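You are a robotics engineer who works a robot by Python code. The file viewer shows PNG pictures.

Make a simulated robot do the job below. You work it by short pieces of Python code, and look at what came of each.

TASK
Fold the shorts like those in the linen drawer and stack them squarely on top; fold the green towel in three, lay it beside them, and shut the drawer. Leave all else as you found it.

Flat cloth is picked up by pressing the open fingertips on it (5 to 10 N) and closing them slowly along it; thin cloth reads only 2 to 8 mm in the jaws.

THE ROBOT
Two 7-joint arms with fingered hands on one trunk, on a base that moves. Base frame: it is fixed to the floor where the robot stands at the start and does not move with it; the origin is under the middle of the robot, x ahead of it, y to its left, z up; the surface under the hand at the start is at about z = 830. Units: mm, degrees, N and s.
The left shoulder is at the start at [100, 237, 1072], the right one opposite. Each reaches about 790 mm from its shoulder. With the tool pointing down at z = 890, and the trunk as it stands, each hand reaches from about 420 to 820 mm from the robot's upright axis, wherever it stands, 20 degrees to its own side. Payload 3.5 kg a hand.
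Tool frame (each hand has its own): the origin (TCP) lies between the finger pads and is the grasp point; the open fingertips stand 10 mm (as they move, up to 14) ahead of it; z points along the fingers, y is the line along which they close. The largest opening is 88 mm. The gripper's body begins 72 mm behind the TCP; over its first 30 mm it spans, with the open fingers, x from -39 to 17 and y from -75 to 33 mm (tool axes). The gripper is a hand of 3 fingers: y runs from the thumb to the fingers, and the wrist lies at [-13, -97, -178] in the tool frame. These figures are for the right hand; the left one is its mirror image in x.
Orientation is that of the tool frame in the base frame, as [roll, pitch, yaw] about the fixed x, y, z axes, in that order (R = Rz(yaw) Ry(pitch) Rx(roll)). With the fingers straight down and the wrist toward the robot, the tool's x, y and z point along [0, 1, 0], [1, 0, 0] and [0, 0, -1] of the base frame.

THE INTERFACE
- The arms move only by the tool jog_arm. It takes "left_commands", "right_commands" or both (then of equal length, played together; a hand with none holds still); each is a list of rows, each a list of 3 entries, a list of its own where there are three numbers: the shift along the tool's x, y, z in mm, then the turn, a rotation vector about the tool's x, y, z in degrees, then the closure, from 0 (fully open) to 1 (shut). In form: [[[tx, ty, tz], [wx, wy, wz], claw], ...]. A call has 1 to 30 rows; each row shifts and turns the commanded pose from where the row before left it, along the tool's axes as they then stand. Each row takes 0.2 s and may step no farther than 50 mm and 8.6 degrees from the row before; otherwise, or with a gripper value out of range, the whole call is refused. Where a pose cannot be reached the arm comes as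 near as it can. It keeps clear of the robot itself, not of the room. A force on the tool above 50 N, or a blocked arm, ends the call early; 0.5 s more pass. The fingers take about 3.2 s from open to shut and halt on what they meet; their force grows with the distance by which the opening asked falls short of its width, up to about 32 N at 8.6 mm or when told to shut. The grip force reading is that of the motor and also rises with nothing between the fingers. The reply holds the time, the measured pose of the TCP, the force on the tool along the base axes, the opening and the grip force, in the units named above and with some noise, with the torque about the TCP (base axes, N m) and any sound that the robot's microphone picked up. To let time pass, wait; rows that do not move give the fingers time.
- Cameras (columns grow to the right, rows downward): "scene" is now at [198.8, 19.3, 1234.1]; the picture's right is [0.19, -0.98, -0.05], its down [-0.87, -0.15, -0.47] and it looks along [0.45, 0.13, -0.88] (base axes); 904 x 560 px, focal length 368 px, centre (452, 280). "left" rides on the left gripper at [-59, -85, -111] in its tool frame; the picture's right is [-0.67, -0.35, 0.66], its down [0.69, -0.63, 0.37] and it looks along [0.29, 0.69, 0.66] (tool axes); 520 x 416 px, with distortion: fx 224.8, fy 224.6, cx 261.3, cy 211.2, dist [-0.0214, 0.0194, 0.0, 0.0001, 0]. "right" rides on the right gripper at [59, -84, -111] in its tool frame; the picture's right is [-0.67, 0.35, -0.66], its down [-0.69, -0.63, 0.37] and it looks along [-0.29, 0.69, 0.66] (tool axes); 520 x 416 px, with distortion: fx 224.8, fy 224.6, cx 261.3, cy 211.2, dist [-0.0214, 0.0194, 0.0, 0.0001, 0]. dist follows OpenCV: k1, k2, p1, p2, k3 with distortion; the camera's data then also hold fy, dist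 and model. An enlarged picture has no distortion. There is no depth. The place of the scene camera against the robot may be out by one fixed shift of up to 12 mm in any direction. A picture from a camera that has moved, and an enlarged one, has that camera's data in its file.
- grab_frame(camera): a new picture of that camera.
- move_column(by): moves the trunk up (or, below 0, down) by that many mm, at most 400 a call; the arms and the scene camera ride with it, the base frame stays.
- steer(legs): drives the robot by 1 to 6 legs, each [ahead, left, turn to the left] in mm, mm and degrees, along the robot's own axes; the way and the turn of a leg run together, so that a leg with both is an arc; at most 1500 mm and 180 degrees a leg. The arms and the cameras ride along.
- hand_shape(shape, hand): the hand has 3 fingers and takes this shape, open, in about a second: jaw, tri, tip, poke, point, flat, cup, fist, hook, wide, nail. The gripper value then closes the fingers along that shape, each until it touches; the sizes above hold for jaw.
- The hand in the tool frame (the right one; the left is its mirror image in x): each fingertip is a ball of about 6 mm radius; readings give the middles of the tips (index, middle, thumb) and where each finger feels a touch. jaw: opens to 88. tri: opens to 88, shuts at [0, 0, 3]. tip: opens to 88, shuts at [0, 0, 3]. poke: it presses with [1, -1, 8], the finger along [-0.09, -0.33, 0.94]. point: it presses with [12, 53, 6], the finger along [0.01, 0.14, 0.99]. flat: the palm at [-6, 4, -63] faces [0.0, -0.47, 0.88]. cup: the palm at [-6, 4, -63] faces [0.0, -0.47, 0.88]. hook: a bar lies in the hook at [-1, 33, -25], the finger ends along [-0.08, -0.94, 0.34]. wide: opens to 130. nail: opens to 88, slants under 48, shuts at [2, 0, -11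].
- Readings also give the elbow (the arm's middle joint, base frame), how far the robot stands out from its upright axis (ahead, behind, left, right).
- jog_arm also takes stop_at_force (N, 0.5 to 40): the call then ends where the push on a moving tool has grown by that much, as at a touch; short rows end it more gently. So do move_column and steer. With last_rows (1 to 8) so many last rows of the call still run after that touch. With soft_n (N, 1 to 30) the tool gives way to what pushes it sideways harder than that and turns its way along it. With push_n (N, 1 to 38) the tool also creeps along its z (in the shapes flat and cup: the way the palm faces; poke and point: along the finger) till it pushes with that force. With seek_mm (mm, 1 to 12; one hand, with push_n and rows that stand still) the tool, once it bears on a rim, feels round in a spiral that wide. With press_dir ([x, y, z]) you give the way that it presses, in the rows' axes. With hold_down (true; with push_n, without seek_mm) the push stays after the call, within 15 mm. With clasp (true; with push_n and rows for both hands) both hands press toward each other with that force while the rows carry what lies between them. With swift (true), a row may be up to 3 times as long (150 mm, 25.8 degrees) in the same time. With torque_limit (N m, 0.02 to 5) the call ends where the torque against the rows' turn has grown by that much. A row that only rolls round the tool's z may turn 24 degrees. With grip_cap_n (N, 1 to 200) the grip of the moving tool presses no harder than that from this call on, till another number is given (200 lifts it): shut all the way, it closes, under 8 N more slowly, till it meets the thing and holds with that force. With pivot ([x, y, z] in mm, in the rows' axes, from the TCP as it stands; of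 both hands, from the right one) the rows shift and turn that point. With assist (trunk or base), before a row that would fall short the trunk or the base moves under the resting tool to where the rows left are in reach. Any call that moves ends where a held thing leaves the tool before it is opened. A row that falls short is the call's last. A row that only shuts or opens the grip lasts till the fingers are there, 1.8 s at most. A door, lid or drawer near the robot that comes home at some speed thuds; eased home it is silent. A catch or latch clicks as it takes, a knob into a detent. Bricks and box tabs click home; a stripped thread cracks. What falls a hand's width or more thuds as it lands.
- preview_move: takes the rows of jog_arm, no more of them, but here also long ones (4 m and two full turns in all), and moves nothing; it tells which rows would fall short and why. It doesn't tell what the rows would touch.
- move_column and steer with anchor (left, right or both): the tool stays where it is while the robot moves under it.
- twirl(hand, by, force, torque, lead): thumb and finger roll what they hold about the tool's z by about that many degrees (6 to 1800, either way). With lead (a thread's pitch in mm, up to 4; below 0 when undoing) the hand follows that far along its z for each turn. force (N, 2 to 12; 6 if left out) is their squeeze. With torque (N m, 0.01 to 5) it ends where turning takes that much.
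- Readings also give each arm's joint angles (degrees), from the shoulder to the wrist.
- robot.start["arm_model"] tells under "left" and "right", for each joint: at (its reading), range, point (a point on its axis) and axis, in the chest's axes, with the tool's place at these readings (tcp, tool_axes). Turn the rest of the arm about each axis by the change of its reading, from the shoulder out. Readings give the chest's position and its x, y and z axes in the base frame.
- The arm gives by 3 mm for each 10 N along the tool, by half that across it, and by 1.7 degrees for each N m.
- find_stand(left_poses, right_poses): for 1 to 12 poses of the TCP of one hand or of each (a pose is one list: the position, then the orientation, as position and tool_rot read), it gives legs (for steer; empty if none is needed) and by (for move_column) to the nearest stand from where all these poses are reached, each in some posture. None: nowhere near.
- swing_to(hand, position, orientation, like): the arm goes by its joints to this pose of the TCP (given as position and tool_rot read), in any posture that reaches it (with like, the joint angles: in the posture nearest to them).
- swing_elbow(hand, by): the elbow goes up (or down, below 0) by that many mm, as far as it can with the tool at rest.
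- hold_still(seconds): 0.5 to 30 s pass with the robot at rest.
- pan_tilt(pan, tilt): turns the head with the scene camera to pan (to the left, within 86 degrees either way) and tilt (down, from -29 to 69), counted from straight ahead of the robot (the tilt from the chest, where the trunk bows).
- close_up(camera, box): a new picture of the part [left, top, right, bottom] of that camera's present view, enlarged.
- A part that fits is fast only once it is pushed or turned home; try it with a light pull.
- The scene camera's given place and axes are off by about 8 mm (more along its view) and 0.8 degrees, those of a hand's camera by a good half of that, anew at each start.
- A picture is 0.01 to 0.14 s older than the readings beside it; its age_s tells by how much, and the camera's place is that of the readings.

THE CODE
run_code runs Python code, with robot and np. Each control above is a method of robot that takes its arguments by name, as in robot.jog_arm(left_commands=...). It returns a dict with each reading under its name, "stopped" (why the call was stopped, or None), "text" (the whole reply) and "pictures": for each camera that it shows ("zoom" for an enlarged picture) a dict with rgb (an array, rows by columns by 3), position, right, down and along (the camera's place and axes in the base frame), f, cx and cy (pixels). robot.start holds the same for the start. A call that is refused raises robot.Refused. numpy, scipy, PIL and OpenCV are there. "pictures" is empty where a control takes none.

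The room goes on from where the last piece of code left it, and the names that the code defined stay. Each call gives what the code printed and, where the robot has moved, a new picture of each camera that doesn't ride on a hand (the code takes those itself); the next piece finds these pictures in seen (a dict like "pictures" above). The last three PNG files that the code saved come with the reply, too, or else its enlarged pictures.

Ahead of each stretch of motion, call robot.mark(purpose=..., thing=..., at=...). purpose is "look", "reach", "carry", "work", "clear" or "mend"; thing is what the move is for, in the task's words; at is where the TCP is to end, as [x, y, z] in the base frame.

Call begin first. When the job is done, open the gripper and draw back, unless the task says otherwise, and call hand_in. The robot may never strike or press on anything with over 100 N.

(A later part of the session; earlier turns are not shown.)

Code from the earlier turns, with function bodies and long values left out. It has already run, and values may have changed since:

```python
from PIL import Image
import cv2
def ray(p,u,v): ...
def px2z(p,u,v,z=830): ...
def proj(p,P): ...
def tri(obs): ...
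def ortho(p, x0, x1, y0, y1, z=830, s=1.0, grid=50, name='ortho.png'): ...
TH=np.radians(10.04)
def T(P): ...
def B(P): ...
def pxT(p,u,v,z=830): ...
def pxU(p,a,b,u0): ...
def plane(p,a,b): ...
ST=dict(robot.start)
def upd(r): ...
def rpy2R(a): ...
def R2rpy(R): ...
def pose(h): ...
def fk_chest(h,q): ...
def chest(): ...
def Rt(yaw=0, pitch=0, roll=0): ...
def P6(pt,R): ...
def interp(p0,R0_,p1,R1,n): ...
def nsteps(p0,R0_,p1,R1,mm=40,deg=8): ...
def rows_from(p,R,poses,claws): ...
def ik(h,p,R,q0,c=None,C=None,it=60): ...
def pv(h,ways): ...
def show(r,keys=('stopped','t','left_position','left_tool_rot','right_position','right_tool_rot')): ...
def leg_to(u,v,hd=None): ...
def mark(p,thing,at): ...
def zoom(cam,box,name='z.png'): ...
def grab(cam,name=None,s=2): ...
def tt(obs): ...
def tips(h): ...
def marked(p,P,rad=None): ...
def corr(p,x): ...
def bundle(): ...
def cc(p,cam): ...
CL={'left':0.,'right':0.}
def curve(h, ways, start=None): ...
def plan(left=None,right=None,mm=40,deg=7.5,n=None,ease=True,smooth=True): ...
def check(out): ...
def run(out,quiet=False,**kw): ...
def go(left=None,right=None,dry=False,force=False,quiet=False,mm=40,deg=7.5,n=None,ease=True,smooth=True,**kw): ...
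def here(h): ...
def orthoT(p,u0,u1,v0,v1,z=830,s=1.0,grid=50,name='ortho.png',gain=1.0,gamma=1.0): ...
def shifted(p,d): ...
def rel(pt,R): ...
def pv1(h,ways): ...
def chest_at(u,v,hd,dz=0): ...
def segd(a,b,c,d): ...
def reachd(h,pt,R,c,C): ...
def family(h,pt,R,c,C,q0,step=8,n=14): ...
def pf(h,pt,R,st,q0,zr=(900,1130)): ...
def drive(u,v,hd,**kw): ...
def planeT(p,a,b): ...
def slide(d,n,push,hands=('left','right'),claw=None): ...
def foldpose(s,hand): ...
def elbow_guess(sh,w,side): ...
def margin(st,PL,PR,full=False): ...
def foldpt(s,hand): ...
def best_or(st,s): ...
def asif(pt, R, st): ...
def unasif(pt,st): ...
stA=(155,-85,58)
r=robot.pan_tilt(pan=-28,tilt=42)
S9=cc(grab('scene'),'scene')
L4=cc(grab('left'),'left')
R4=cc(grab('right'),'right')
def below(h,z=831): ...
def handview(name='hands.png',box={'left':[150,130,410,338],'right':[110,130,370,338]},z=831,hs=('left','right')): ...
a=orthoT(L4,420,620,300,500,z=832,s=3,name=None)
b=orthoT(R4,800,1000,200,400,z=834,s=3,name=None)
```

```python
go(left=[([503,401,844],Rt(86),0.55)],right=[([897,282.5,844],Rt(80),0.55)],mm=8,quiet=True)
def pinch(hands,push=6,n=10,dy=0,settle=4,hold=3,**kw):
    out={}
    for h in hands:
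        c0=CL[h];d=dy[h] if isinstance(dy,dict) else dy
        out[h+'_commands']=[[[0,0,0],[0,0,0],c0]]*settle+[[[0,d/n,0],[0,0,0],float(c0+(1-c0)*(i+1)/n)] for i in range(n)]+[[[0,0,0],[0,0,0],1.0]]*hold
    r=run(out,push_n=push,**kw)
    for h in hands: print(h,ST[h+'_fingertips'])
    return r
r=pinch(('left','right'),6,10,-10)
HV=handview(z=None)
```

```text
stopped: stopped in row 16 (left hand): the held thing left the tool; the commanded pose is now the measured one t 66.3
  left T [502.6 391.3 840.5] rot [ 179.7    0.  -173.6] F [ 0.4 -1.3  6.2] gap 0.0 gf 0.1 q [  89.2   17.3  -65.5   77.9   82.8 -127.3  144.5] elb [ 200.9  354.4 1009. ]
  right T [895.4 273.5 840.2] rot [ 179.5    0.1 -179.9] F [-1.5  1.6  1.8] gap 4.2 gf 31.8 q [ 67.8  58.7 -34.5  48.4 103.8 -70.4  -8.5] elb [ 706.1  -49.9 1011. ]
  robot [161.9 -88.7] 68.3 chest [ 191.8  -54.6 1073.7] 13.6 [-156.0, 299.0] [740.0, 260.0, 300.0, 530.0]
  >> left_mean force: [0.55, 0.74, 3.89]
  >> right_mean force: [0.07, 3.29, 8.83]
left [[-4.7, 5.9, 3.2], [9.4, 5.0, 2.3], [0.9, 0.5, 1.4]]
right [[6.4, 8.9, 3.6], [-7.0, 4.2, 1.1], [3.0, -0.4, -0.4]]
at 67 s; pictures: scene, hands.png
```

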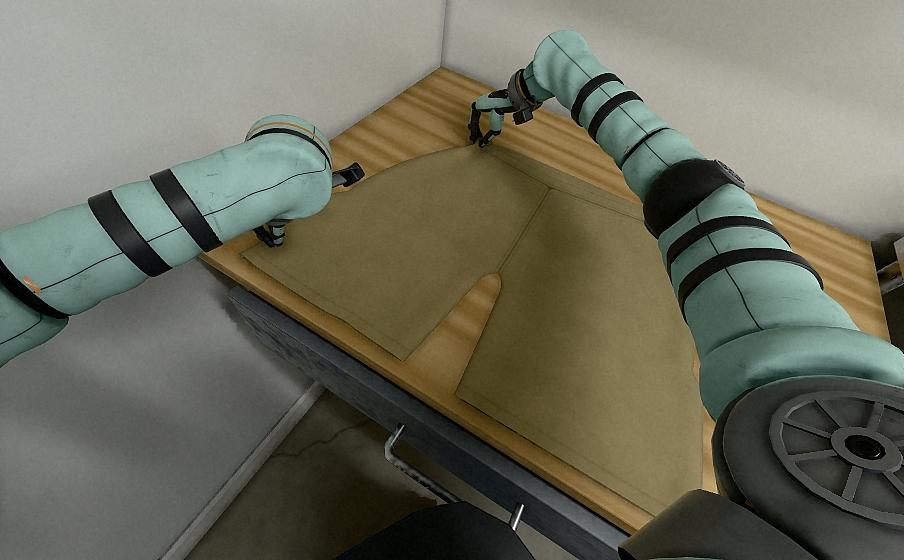

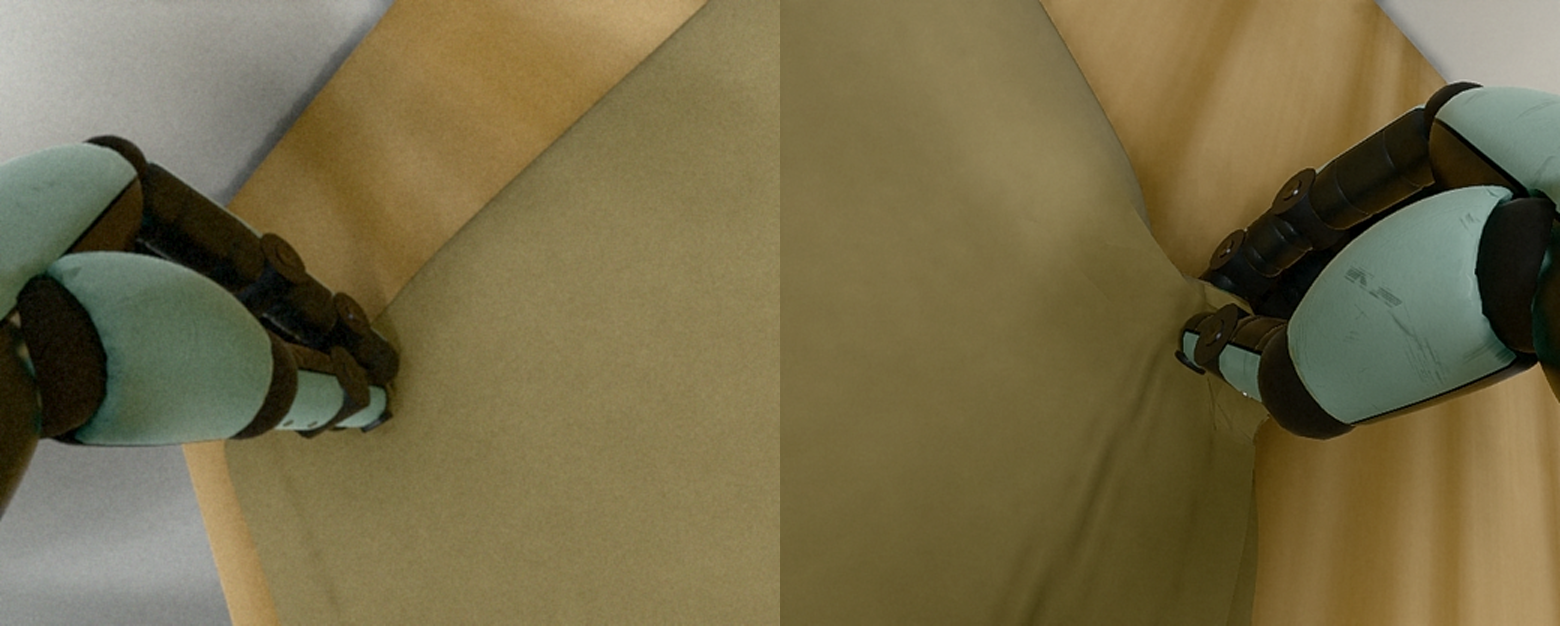

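```python
mark('mend','shorts',[503,385,841])
p=here('left')
go(left=[(p+[0,0,10],None,1.0)],mm=10,ease=False,quiet=True)
go(left=[([503,382,852],Rt(86),0.28)],n=8)
HV=handview(hs=('left',))
L5=cc(grab('left'),'left');S10=cc(grab('scene'),'scene')
a=orthoT(L5,420,620,300,500,z=832,s=3,name='z.png');orthoT(S10,400,1000,-300,500,s=1.3);
```

```text
stopped: None t 75.1
  left T [503.1 382.2 851. ] rot [ 179.9   -0.1 -173.6] F [-0.2  1.9  2. ] gap 68.5 gf 0.1 q [  90.4   17.1  -65.3   79.4   86.2 -130.5  147.6] elb [ 203.  355. 1015.]
  right T [895.2 273.7 840.5] rot [ 179.5    0.1 -179.9] F [-1.9  1.8  2.4] gap 3.1 gf 31.3 q [ 67.7  58.9 -34.5  49.  103.8 -70.4  -8.2] elb [ 705.8  -51.8 1012. ]
  robot [161.9 -88.6] 68.3 chest [ 192.2  -53.5 1073.7] 13.7 [-156.0, 299.0] [740.0, 260.0, 300.0, 530.0]
at 75 s; pictures: scene, hands.png, z.png, ortho.png
```

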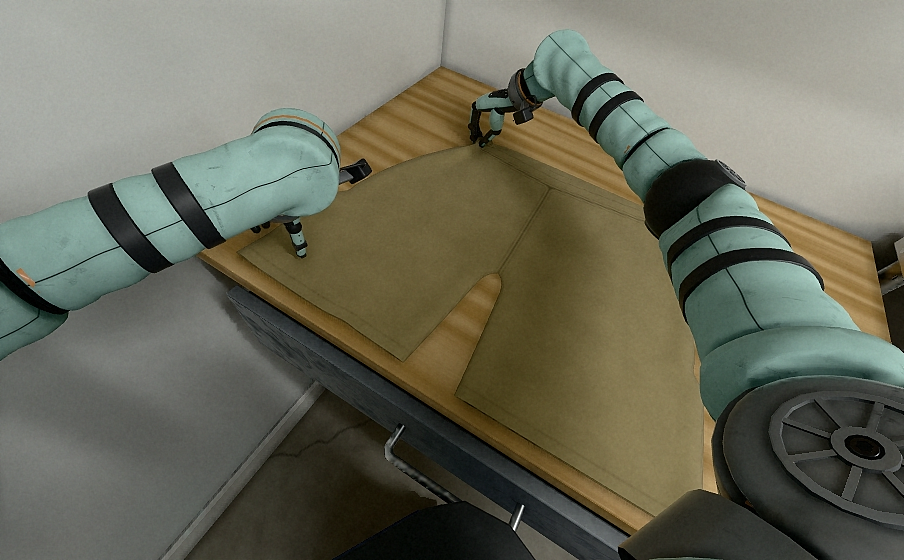

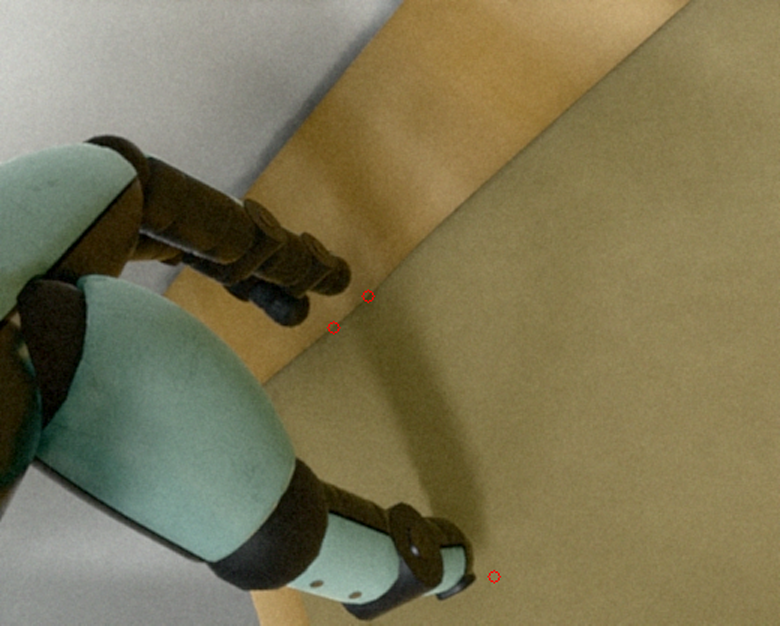

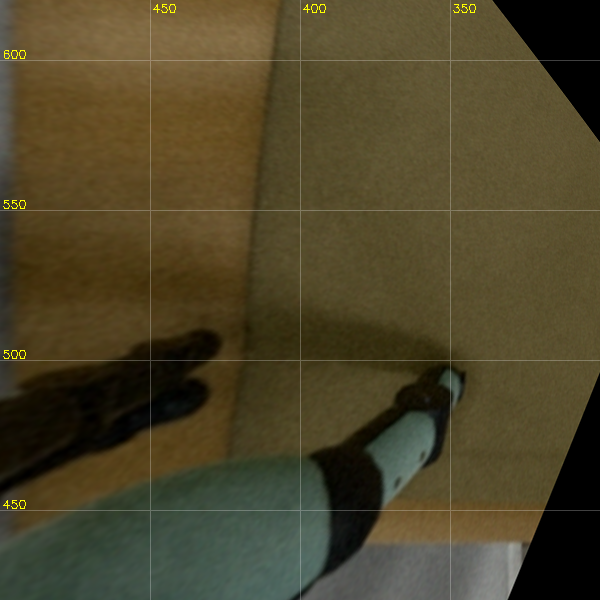

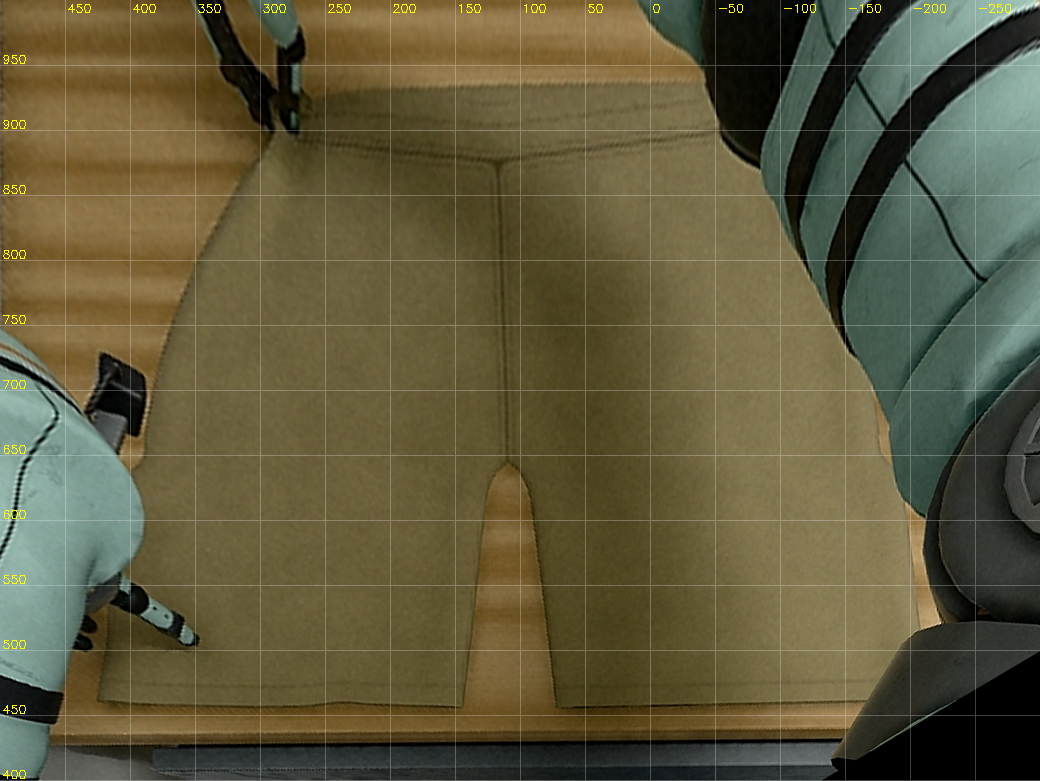

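```python
go(left=[([503,374,843],Rt(86),0.28)],mm=8,quiet=True)
r=pinch(('left',),9,14,0,settle=6,hold=3)
HV=handview(z=None)
```

```text
stopped: None t 86.9
  left T [502.5 373.8 838.5] rot [ 179.9    0.3 -174.1] F [-1.4 -0.6  9.6] gap 7.3 gf 32.0 q [  89.    16.6  -66.2   80.2   84.4 -129.4  148. ] elb [ 202.5  352.1 1007. ]
  right T [894.7 273.2 840.6] rot [ 179.6    0.2 -179.9] F [-0.8  0.1  2. ] gap 3.1 gf 32.3 q [ 67.8  58.7 -34.6  48.6 103.8 -70.5  -8.4] elb [ 705.9  -50.9 1011. ]
  robot [161.9 -88.6] 68.3 chest [ 191.3  -54.6 1073.8] 13.6 [-156.0, 299.0] [740.0, 260.0, 300.0, 530.0]
  >> left_mean force: [0.42, 1.17, 8.25]
  >> left_touch: [[-8.4, 10.5, 9.0], -, -]
  >> right_mean force: [-1.6, 0.89, 2.52]
left [[-5.5, 10.5, 2.0], [10.3, 7.1, 1.1], [-1.3, -2.1, 0.9]]
at 87 s; pictures: scene, hands.png
```

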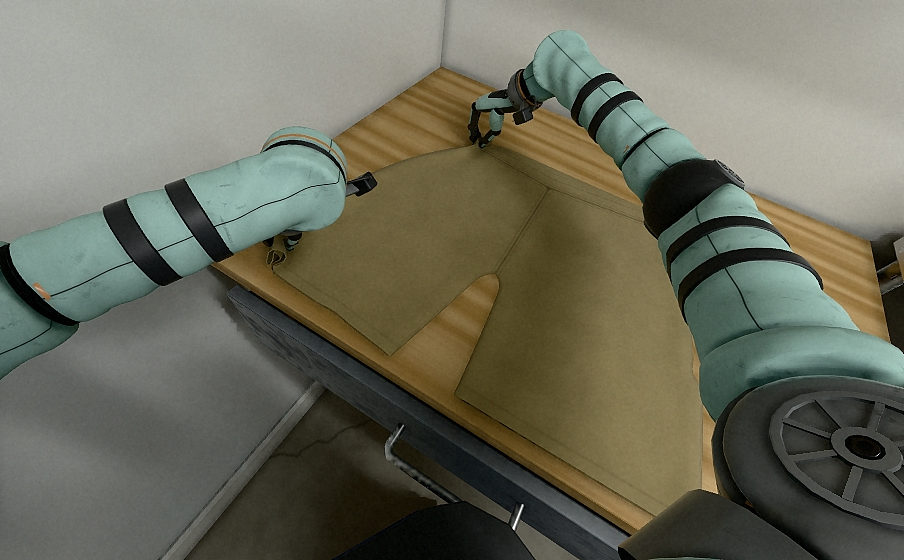

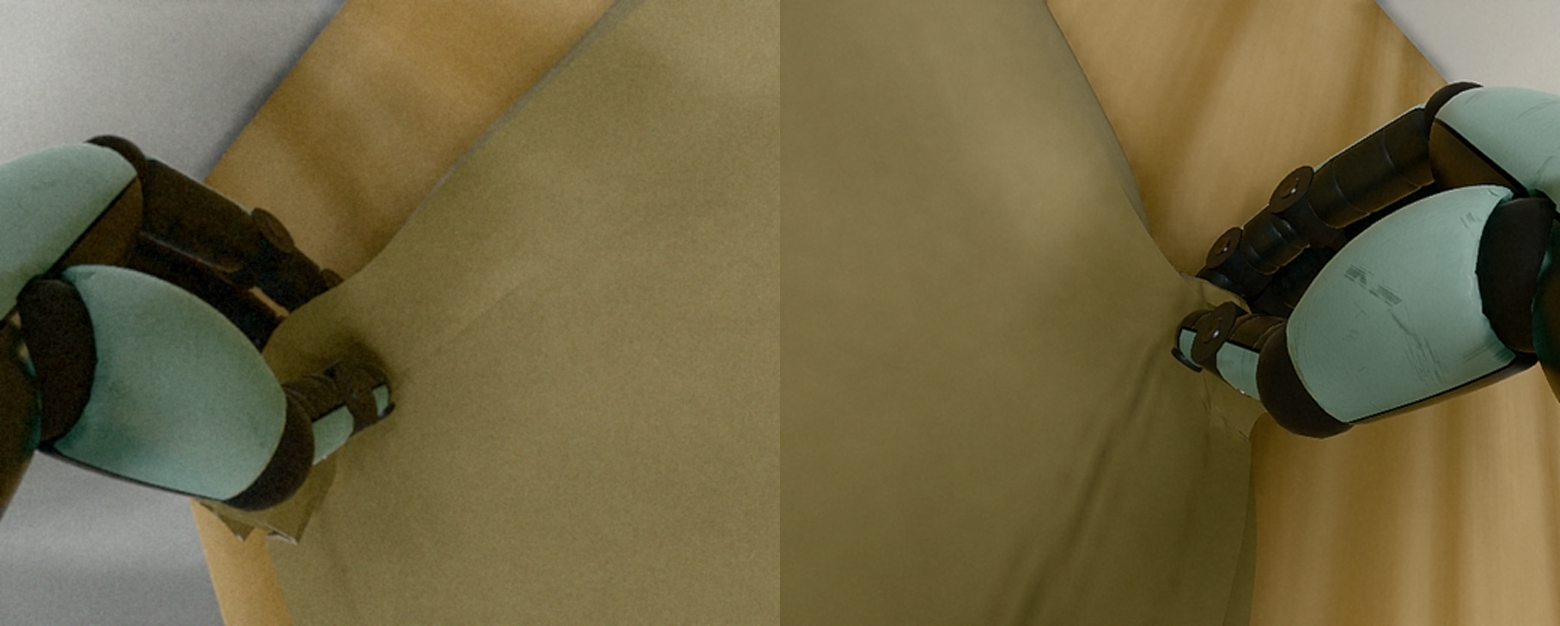

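```python
Zg=cc(zoom('scene',[220,200,340,290],'z.png'),'scene')
S11=cc(grab('scene'),'scene');orthoT(S11,400,1000,-300,500,s=1.3);
FP={'left':dict(u0=502.5,u1=500,vc=107,Ra=267,Rb=228,H=226,z0=839,z1=848,yaw=[86,78,76],pit=[0,22,15]),
    'right':dict(u0=894.7,u1=899,vc=118,Ra=155,Rb=157,H=146,z0=841,z1=849,yaw=[80,62,78],pit=[0,38,28])}
def fp(h,s):
    f=FP[h];a=np.pi*s;pn=1.25
    k=(abs(np.cos(a))**pn+abs(np.sin(a))**pn)**(-1/pn)
    pt=np.array([np.interp(s,[0,1],[f['u0'],f['u1']]),f['vc']+k*np.cos(a)*(f['Ra'] if s<.5 else f['Rb']),np.interp(s,[0,1],[f['z0'],f['z1']])+k*np.sin(a)*f['H']])
    return pt,Rt(np.interp(s,[0,.5,1],f['yaw']),np.interp(s,[0,.5,1],f['pit']))
ss=np.linspace(0,0.47,7)[1:]
go(left=[fp('left',s)+(1,) for s in ss],right=[fp('right',s)+(1,) for s in ss],mm=20,dry=True)
for stB in((155,-390,60),(155,-420,62),(160,-450,64)):
    print(stB,[int(margin(stB,fp('left',s),fp('right',s))) for s in(.47,.6,.7,.8,.9,1)])
    s2=[.47,.6,.7,.8,.9,1]
    go(left=[fp('left',.25)+(1,),fp('left',.47)+(1,)]+[asif(*fp('left',s),stB)+(1,) for s in s2],right=[fp('right',.25)+(1,),fp('right',.47)+(1,)]+[asif(*fp('right',s),stB)+(1,) for s in s2],dry=True)
```

```text
21 rows: left hand would fall short: row 15, 16, 17, 18, 19, 20, 21 (row 15: the arm would meet the robot's body; short by 17.0 mm and 1.0 degrees; the last pose is in reach with the trunk moved by 200.0 mm; with assist the robot looks for a place from which the rows are in reach)
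(155, -390, 60) [20, 53, 63, 66, 65, 37]
31 rows: left hand would fall short: row 4, 5, 6, 7, 14, 15, 16 (row 4: the arm would meet the robot's body; short by 20.0 mm and 1.0 degrees; the last pose is in reach with the trunk moved by 50.0 mm; with assist the robot looks for a place from which the rows are in reach)
(155, -420, 62) [6, 41, 51, 56, 57, 53]
32 rows: left hand would fall short: row 4, 5, 6, 7, 15, 16 (row 4: the arm would meet the robot's body; short by 19.0 mm and 1.0 degrees; the last pose is in reach with the trunk moved by -50.0 mm; with assist the robot looks for a place from which the rows are in reach)
(160, -450, 64) [-4, 32, 43, 49, 51, 48]
32 rows: left hand would fall short: row 4, 5, 6, 7 (row 4: the arm would meet the robot's body; short by 20.0 mm and 1.0 degrees; another posture of the arm reaches the last pose; with assist the robot looks for a place from which the rows are in reach)
at 87 s; pictures: scene, z.png, ortho.png
```

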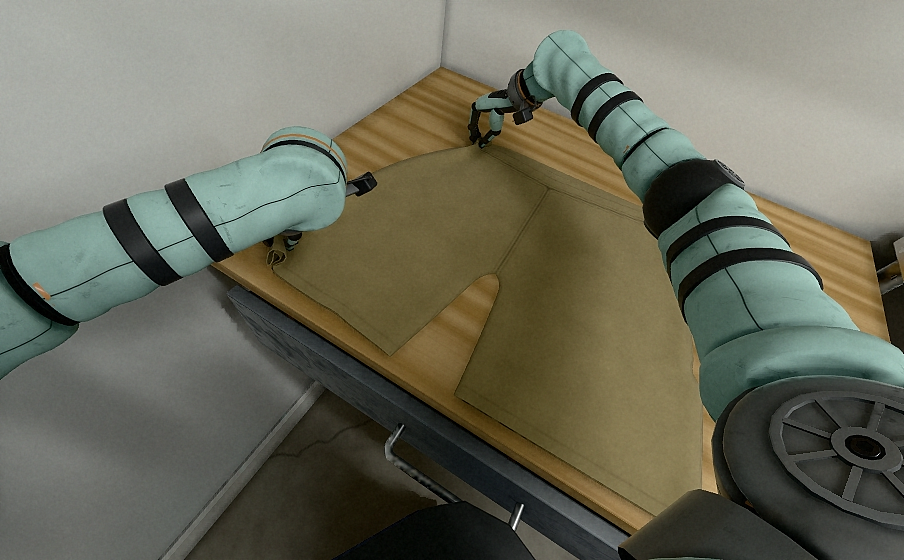

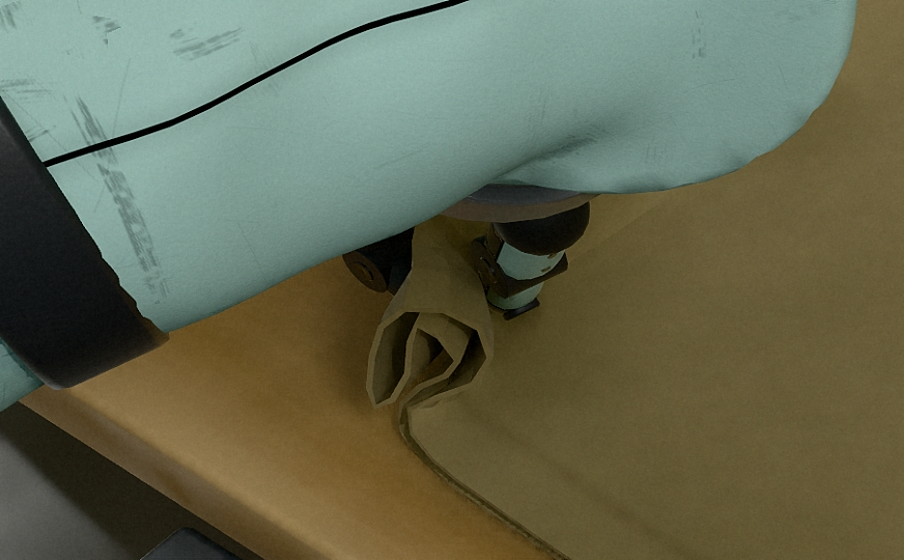

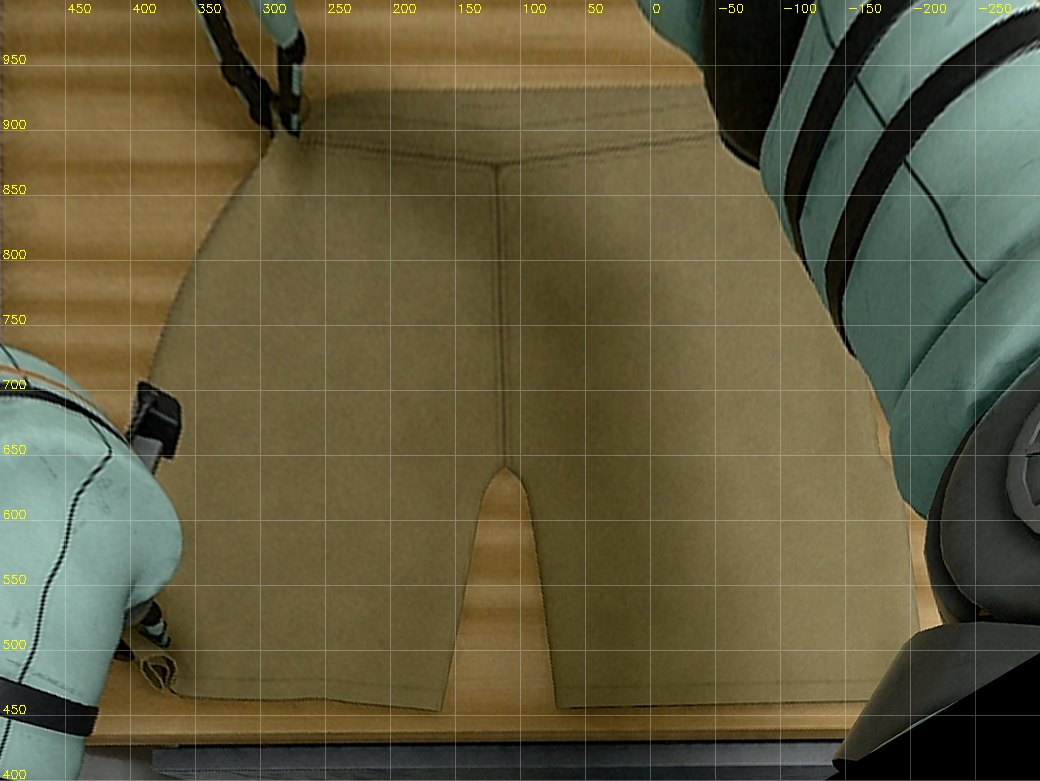

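```python
def trial(sA,stB,verbose=False):
    s1=np.linspace(0,sA,4)[1:];s2=np.linspace(sA,1,9)
    out={}
    for h in('left','right'):
        p,R=pose(h)
        W=[fp(h,s) for s in s1]
        cur=T(list(ST['robot x, y, heading'][:2])+[0]);h0=ST['robot x, y, heading'][2]-np.degrees(TH)
        for t in(0.33,0.66):
            st=tuple(np.array([cur[0],cur[1],h0])*(1-t)+np.array(stB)*t);W.append(asif(*fp(h,sA),st))
        W+=[asif(*fp(h,s),stB) for s in s2]
        out[h+'_commands']=rows_from(p,R,[(B(a),b) for a,b in W],[1]*len(W))
    return check(out)
for pit in(0,10):
    FP['left']['pit']=[0,pit,12];FP['left']['yaw']=[86,76,74]
    for sA,stB in((0.33,(160,-380,60)),(0.38,(160,-400,62)),(0.42,(160,-420,62)),(0.42,(160,-440,65))):
        print(pit,sA,stB,trial(sA,stB)[:330])
```

```text
0 0.33 (160, -380, 60) left hand would fall short: row 14 (row 14: the arm would meet the robot's body; short by 58.0 mm and 2.0 degrees; the last pose is in reach with the trunk moved by 50.0 mm; with assist the robot looks for a place from which the rows are in reach)
right hand would fall short: row 6, 7 (row 6: the arm is stretched; short by 29.0 
0 0.38 (160, -400, 62) left hand would fall short: row 14 (row 14: the arm would meet the robot's body; short by 26.0 mm and 1.0 degrees; the last pose is in reach with the trunk moved by -50.0 mm; with assist the robot looks for a place from which the rows are in reach)
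right hand would fall short: row 6 (row 6: the arm is stretched; short by 10.0 mm
0 0.42 (160, -420, 62) right hand would fall short: row 6 (row 6: the arm is stretched; short by 6.0 mm and 0.0 degrees; another posture of the arm reaches the last pose; with assist the robot looks for a place from which the rows are in reach)
0 0.42 (160, -440, 65) right hand would fall short: row 6 (row 6: the arm is stretched; short by 10.0 mm and 0.0 degrees; another posture of the arm reaches the last pose; with assist the robot looks for a place from which the rows are in reach)
10 0.33 (160, -380, 60) left hand would fall short: row 13, 14 (row 13: the arm would meet the robot's body; short by 9.0 mm and 0.0 degrees; the last pose is in reach with the trunk moved by 50.0 mm; with assist the robot looks for a place from which the rows are in reach)
right hand would fall short: row 6, 7 (row 6: the arm is stretched; short by 29
10 0.38 (160, -400, 62) left hand would fall short: row 14 (row 14: the arm would meet the robot's body; short by 36.0 mm and 0.0 degrees; the last pose is in reach with the trunk moved by -50.0 mm; with assist the robot looks for a place from which the rows are in reach)
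right hand would fall short: row 6 (row 6: the arm is stretched; short by 10.0 mm
10 0.42 (160, -420, 62) right hand would fall short: row 6 (row 6: the arm is stretched; short by 6.0 mm and 0.0 degrees; another posture of the arm reaches the last pose; with assist the robot looks for a place from which the rows are in reach)
10 0.42 (160, -440, 65) right hand would fall short: row 6 (row 6: the arm is stretched; short by 10.0 mm and 0.0 degrees; another posture of the arm reaches the last pose; with assist the robot looks for a place from which the rows are in reach)
at 87 s; pictures: scene
```

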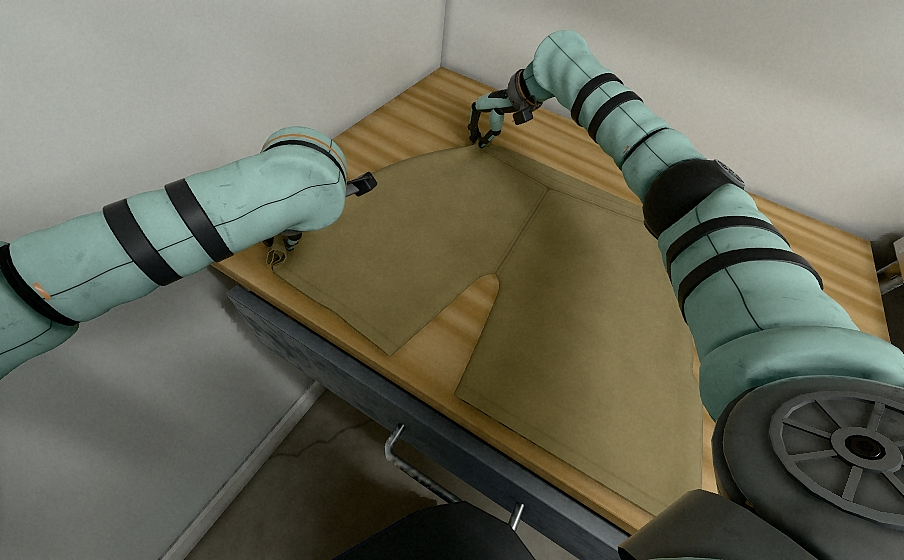

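```python
FP['left']['pit']=[0,8,12];FP['right']['pit']=[0,48,28]
stB=(160,-425,63)
print(trial(0.44,stB))
sl=np.linspace(0,0.43,7)[1:];sr=np.linspace(0,0.48,7)[1:]
mark('work','shorts',fp('left',0.43)[0])
r=go(left=[fp('left',s)+(1,) for s in sl],right=[fp('right',s)+(1,) for s in sr],mm=20)
HV=handview(z=None,box={'left':[0,0,520,416],'right':[0,0,520,416]})
```

```text
every row is in reach
stopped: None t 91.5
  left T [ 501.7  160.3 1041.5] rot [173.6  -0.1 177.4] F [ 0.3 -0.5  0.2] gap 2.9 gf 31.9 q [ 147.7   12.2  -86.4   90.5  134.6 -118.5  164.1] elb [ 241.3  221.3 1279. ]
  right T [897.5 127.4 985.7] rot [133.9  -0.1 162.6] F [ 0.4  0.5 -3.3] gap 2.9 gf 31.6 q [ -3.8  81.4  20.  101.9  69.1 -13.3  20.3] elb [ 671.7 -301.7 1025. ]
  robot [161.9 -88.6] 68.3 chest [ 192.9  -55.1 1073.3] 13.7 [-156.0, 299.0] [590.0, 260.0, 300.0, 610.0]
at 92 s; pictures: scene, hands.png
```

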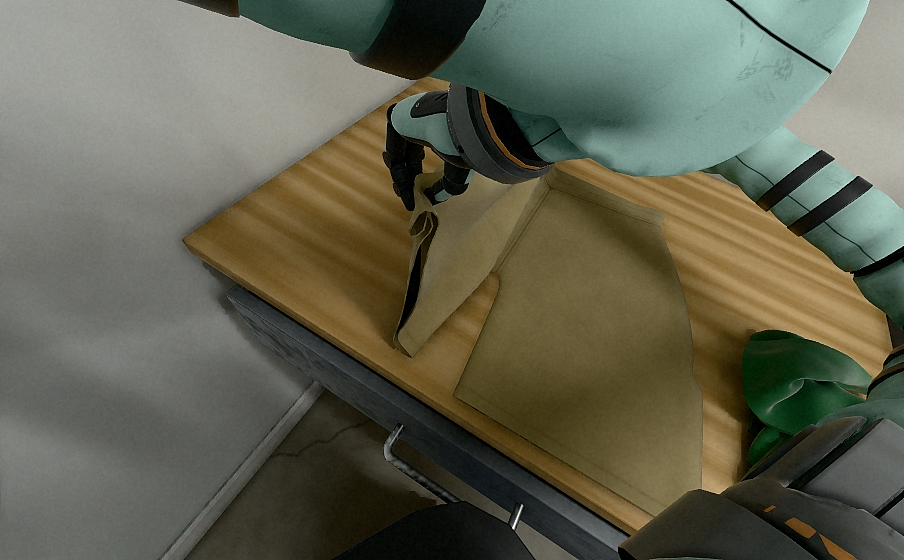

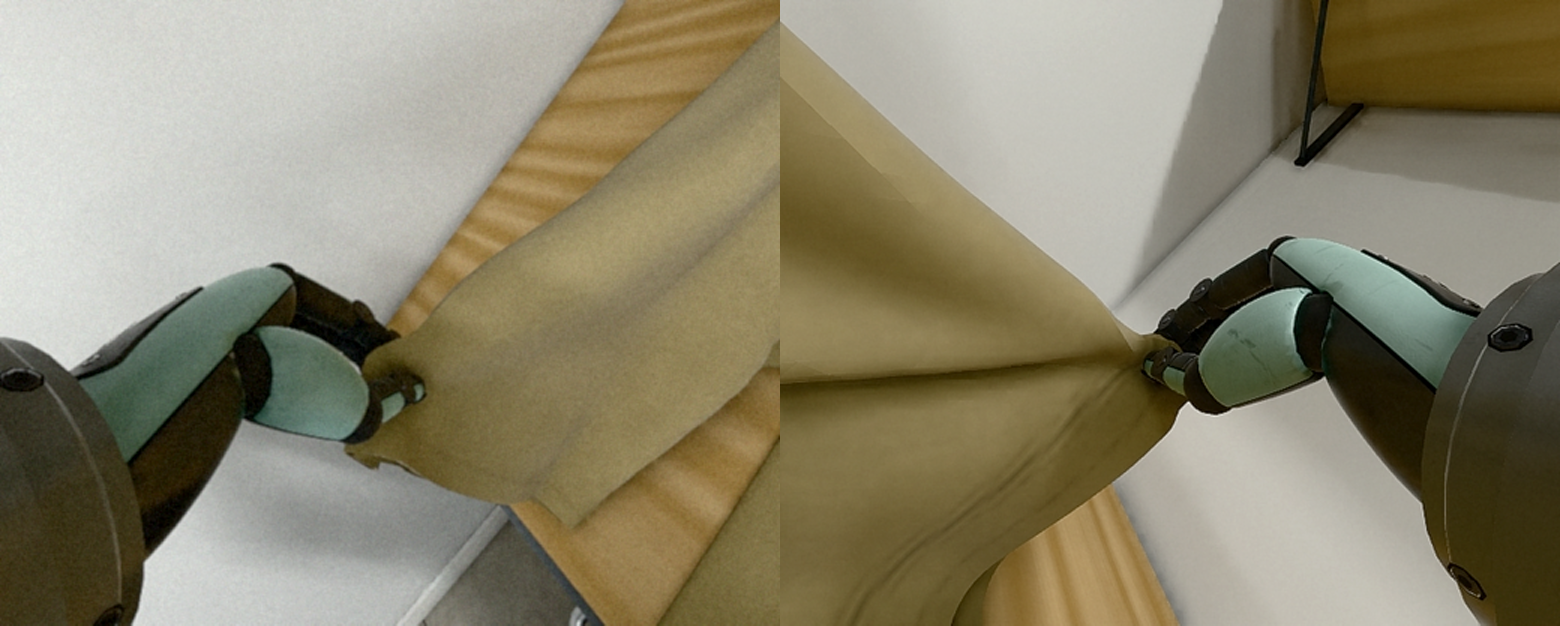

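```python
S12=cc(seen['scene'],'scene');orthoT(S12,400,1000,-300,500,s=1.3);
mark('work','shorts',here('left'))
r=drive(160,-425,63,anchor='both')
```

```text
stopped: None t 99.8
  left T [ 499.6  161.9 1041.6] rot [173.1  -0.1 177.7] F [ 1.4 -1.  -0.2] gap 2.9 gf 32.2 q [ 119.7   22.2  -77.6   56.2   94.4 -101.3  106.3] elb [ 176.3    3.3 1172. ]
  right T [895.7 130.9 985.6] rot [133.7   0.1 163. ] F [-1.1 -0.8 -2.4] gap 2.9 gf 31.7 q [ 70.4  48.4 -21.3  49.4  52.9 -22.4  10.7] elb [ 673.2 -298.9  997. ]
  robot [ 163.2 -427.9] 72.9 chest [ 185.4 -387.2 1073.2] 13.8 [-156.0, 299.0] [850.0, 260.0, 300.0, 480.0]
at 100 s; pictures: scene, ortho.png
```

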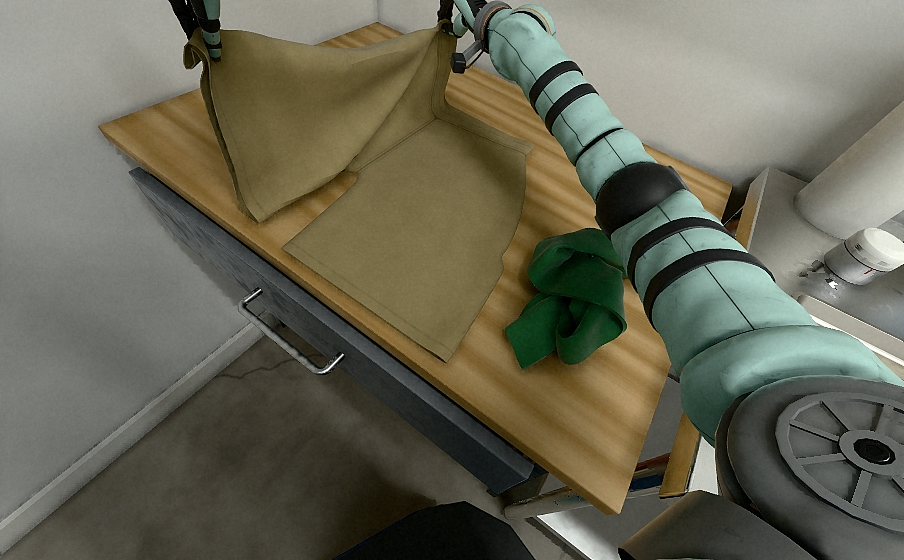

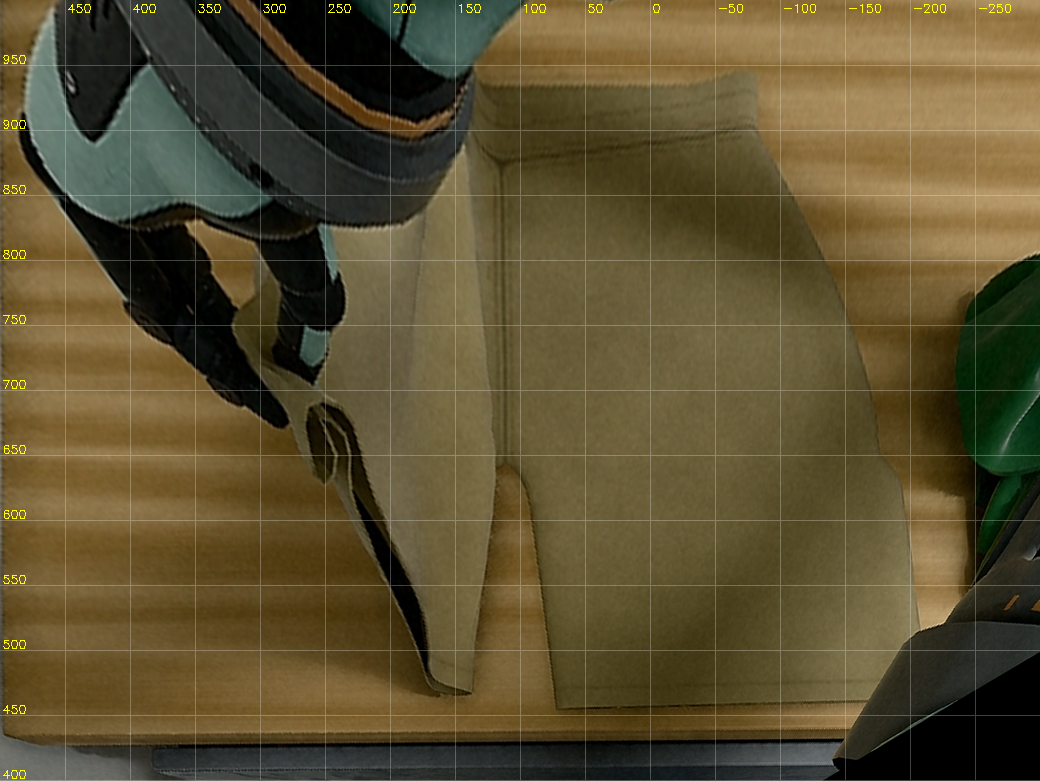

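```python
S13=cc(seen['scene'],'scene')
print('inner corner');tt([(S12,412,357),(S13,259,222)])
print('right hem outer',pxT(S13,446,362,832),'waist R',pxT(S13,533,150,836),pxT(S13,526,165,833),'right inner',pxT(S13,282,247,832),'crotch',pxT(S13,356,173,832))
mark('work','shorts',[500,80,1075])
r=go(left=[([502,125,1075],Rt(77,8),1),([503,85,1075],Rt(76,9),1)],right=[([896,112,985],Rt(63,47),1),([897,92,972],Rt(64,45),1)],mm=18)
Zg=cc(zoom('scene',[140,0,560,300],'z.png'),'scene')
```

```text
inner corner
[468.8 138.1 825.8] [0.4 0.4]
right hem outer [ 463.1 -209.2  832. ] waist R [916.3 -85.6 836. ] [869.4 -96.7 833. ] right inner [456.2  71.6 832. ] crotch [639.2 109.3 832. ]
stopped: None t 102.8
  left T [ 502.6   84.6 1074.4] rot [170.9  -0.1 176.3] F [-0.8  2.2  1.3] gap 2.9 gf 32.0 q [ 125.7   23.6  -77.9   70.   102.3 -111.4  121.3] elb [ 172.4   -7.2 1204. ]
  right T [895.9  90.8 972.5] rot [135.1  -0.1 164. ] F [-0.2 -1.1 -1.2] gap 3.1 gf 31.5 q [ 61.5  53.6 -18.1  61.2  53.8 -26.2  15.5] elb [ 687.7 -343.1  979. ]
  robot [ 163.2 -427.9] 72.9 chest [ 185.8 -387.5 1073.2] 13.8 [-156.0, 299.0] [810.0, 260.0, 300.0, 510.0]
at 104 s; pictures: scene, z.png
```

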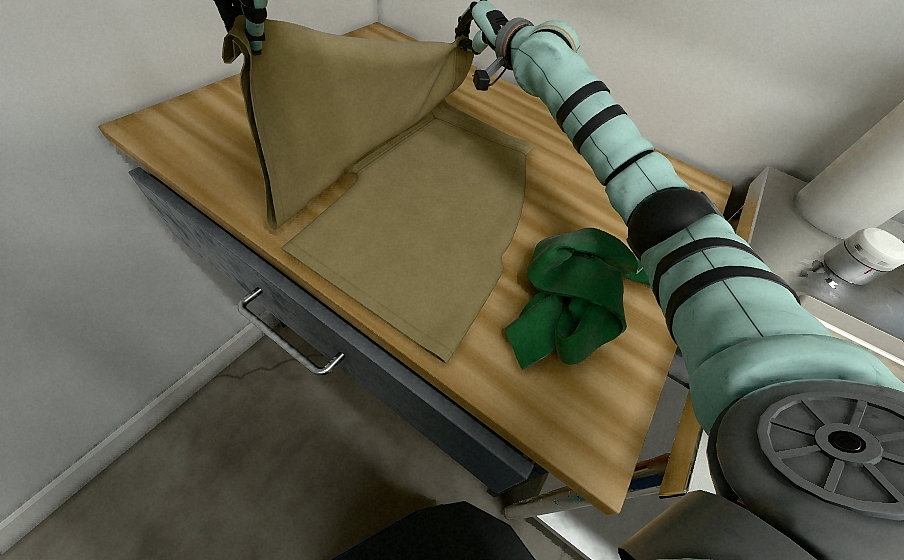

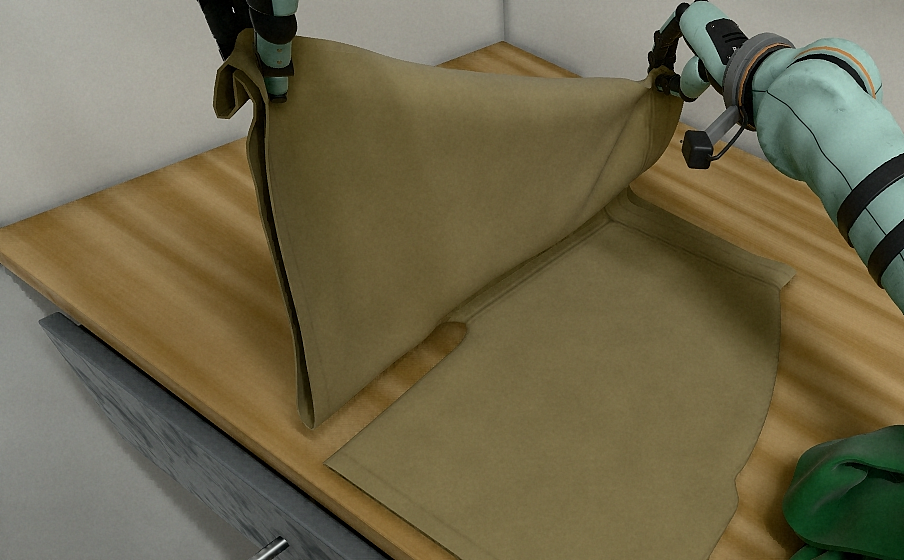

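```python
mark('work','shorts',[504,-155,860])
WL=[([503,20,1040],Rt(76,10),1),([503,-50,982],Rt(75,11),1),([504,-112,912],Rt(74,12),1),([504,-150,866],Rt(74,12),1)]
WR=[([897,58,952],Rt(68,41),1),([899,20,920],Rt(72,36),1),([900,-16,884],Rt(76,31),1),([901,-40,862],Rt(78,28),1)]
r=go(left=WL,right=WR,mm=18)
S14=cc(grab('scene'),'scene');orthoT(S14,400,1000,-300,300,s=1.5);
HV=handview(z=None,box={'left':[100,60,520,396],'right':[0,60,420,396]})
```

```text
22 rows: left hand would fall short: row 20, 21, 22 (row 20: the arm would meet the robot's body; short by 8.0 mm and 0.0 degrees; another posture of the arm reaches the last pose; with assist the robot looks for a place from which the rows are in reach)
Traceback (most recent call last):
  File "code49", line 5, in <module>
    r=go(left=WL,right=WR,mm=18)
  File "code12", line 64, in go
    if 'short' in t and not force: raise RuntimeError('not in reach')
                                   ^^^^^^^^^^^^^^^^^^^^^^^^^^^^^^^^^^
RuntimeError: not in reach
at 104 s; pictures: scene
```

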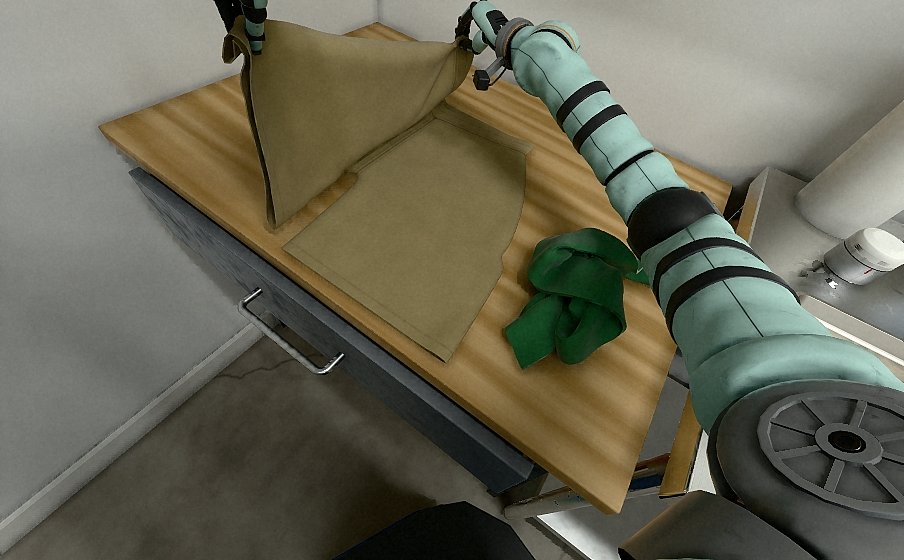

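```python
stC=(150,-510,62)
endL=[([504,-150,866],Rt(76,12),1),([504,-165,848],Rt(76,12),1),([504,-200,850],Rt(76,12),1)]
endR=[([901,-40,862],Rt(78,28),1),([901,-50,848],Rt(78,28),1),([901,-85,850],Rt(78,28),1)]
go(left=WL[:2]+[asif(w[0],w[1],stC)+(1,) for w in WL[1:3]+endL],right=WR[:2]+[asif(w[0],w[1],stC)+(1,) for w in WR[1:3]+endR],dry=True)
```

```text
15 rows: every row is in reach
at 104 s; pictures: scene
```

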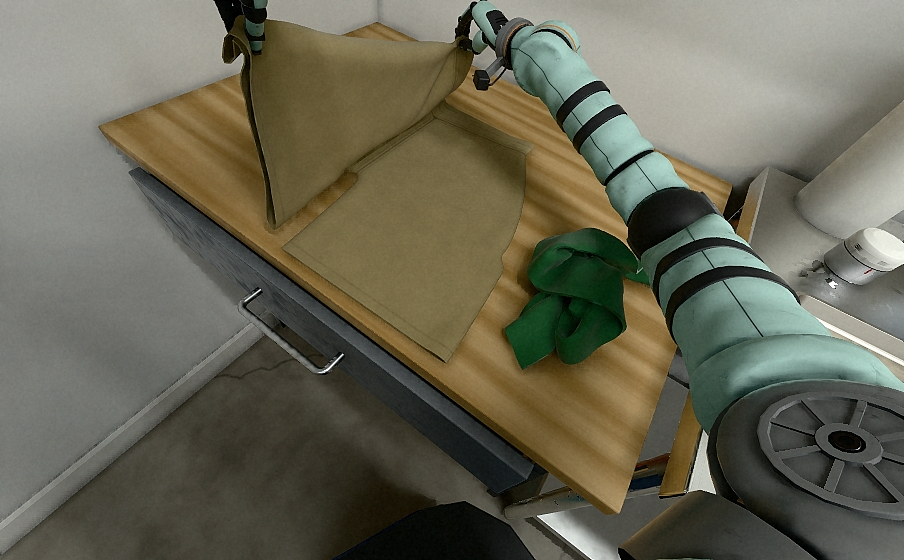

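```python
WR=[([897,58,952],Rt(68,38),1),([899,20,920],Rt(72,30),1),([900,-16,884],Rt(76,26),1),([901,-40,862],Rt(78,24),1)]
mark('work','shorts',[504,-155,860])
r=go(left=WL[:2],right=WR[:2],mm=18)
```

```text
stopped: None t 106.6
  left T [503.2 -50.5 982. ] rot [169.1   0.2 174.9] F [-0.3  2.   0.3] gap 2.9 gf 31.9 q [ 129.3   15.4  -87.3   90.4  107.2 -114.4  152.1] elb [ 207.4  -38.8 1205. ]
  right T [899.2  20.1 920. ] rot [149.8   0.1 172.2] F [ 0.8  0.6 -0.1] gap 2.9 gf 31.6 q [ 55.6  64.5 -22.5  64.2  89.8 -37.7  -4.3] elb [ 707.7 -396.5  996. ]
  robot [ 163.2 -427.9] 72.9 chest [ 186.  -388.3 1073.2] 13.7 [-156.0, 299.0] [760.0, 260.0, 300.0, 560.0]
at 107 s; pictures: scene
```

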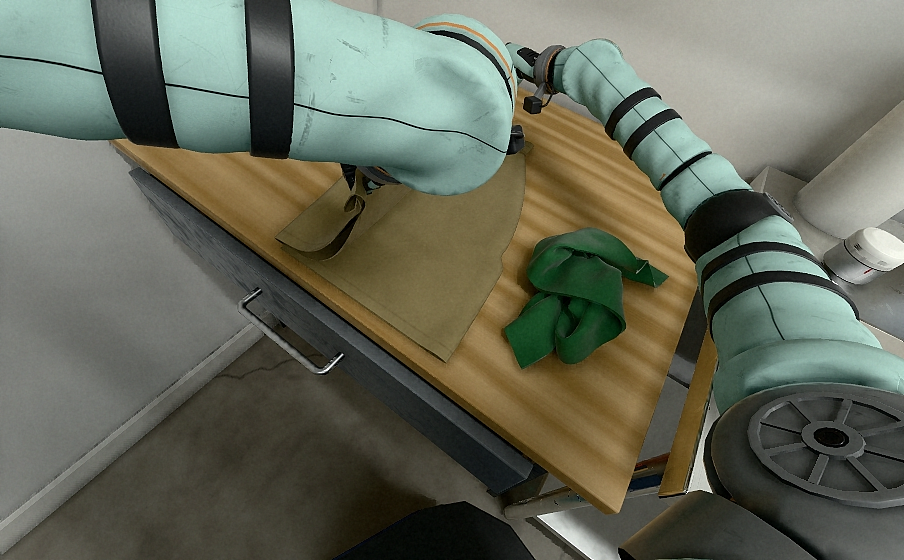

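```python
r=drive(*stC,anchor='both')
r=go(left=WL[2:],right=WR[2:],mm=16)
S14=cc(grab('scene'),'scene');orthoT(S14,400,1000,-300,300,s=1.5);
HV=handview(z=None,box={'left':[100,60,520,396],'right':[0,60,420,396]})
```

```text
stopped: None t 109.5
  left T [504.  -50.7 982.6] rot [169.2   0.2 174.5] F [ 0.3 -0.2  0.6] gap 2.9 gf 32.0 q [ 122.2   20.1  -85.8   82.1   97.2 -108.3  136.7] elb [ 181.3  -89.  1178. ]
  right T [901.8  21.  919.4] rot [150.1   0.2 171.9] F [-0.9 -1.4 -1.5] gap 2.9 gf 32.2 q [ 84.6  43.1 -21.6  13.6 101.5 -40.4 -41.8] elb [ 638.8 -338.5 1049. ]
  robot [ 148.1 -514.1] 71.8 chest [ 173.2 -469.6 1073.6] 13.7 [-156.0, 299.0] [850.0, 250.0, 300.0, 520.0]
stopped: None t 112.9
  left T [ 503.7 -150.2  865.8] rot [168.1   0.2 174.1] F [0.8 0.6 2.6] gap 2.9 gf 32.4 q [ 119.1    6.   -95.4   88.    94.9 -110.6  159.7] elb [ 231.4 -127.3 1134. ]
  right T [900.  -41.2 861.5] rot [156.1  -0.1 177.9] F [-1.1  1.2 -0.6] gap 2.9 gf 32.2 q [ 68.   50.9 -20.2  34.2 104.1 -48.9 -33.8] elb [ 669.6 -405.   995. ]
  robot [ 148.2 -514. ] 71.8 chest [ 173.6 -470.1 1073.6] 13.7 [-156.0, 299.0] [800.0, 250.0, 310.0, 560.0]
at 113 s; pictures: scene, ortho.png, hands.png
```

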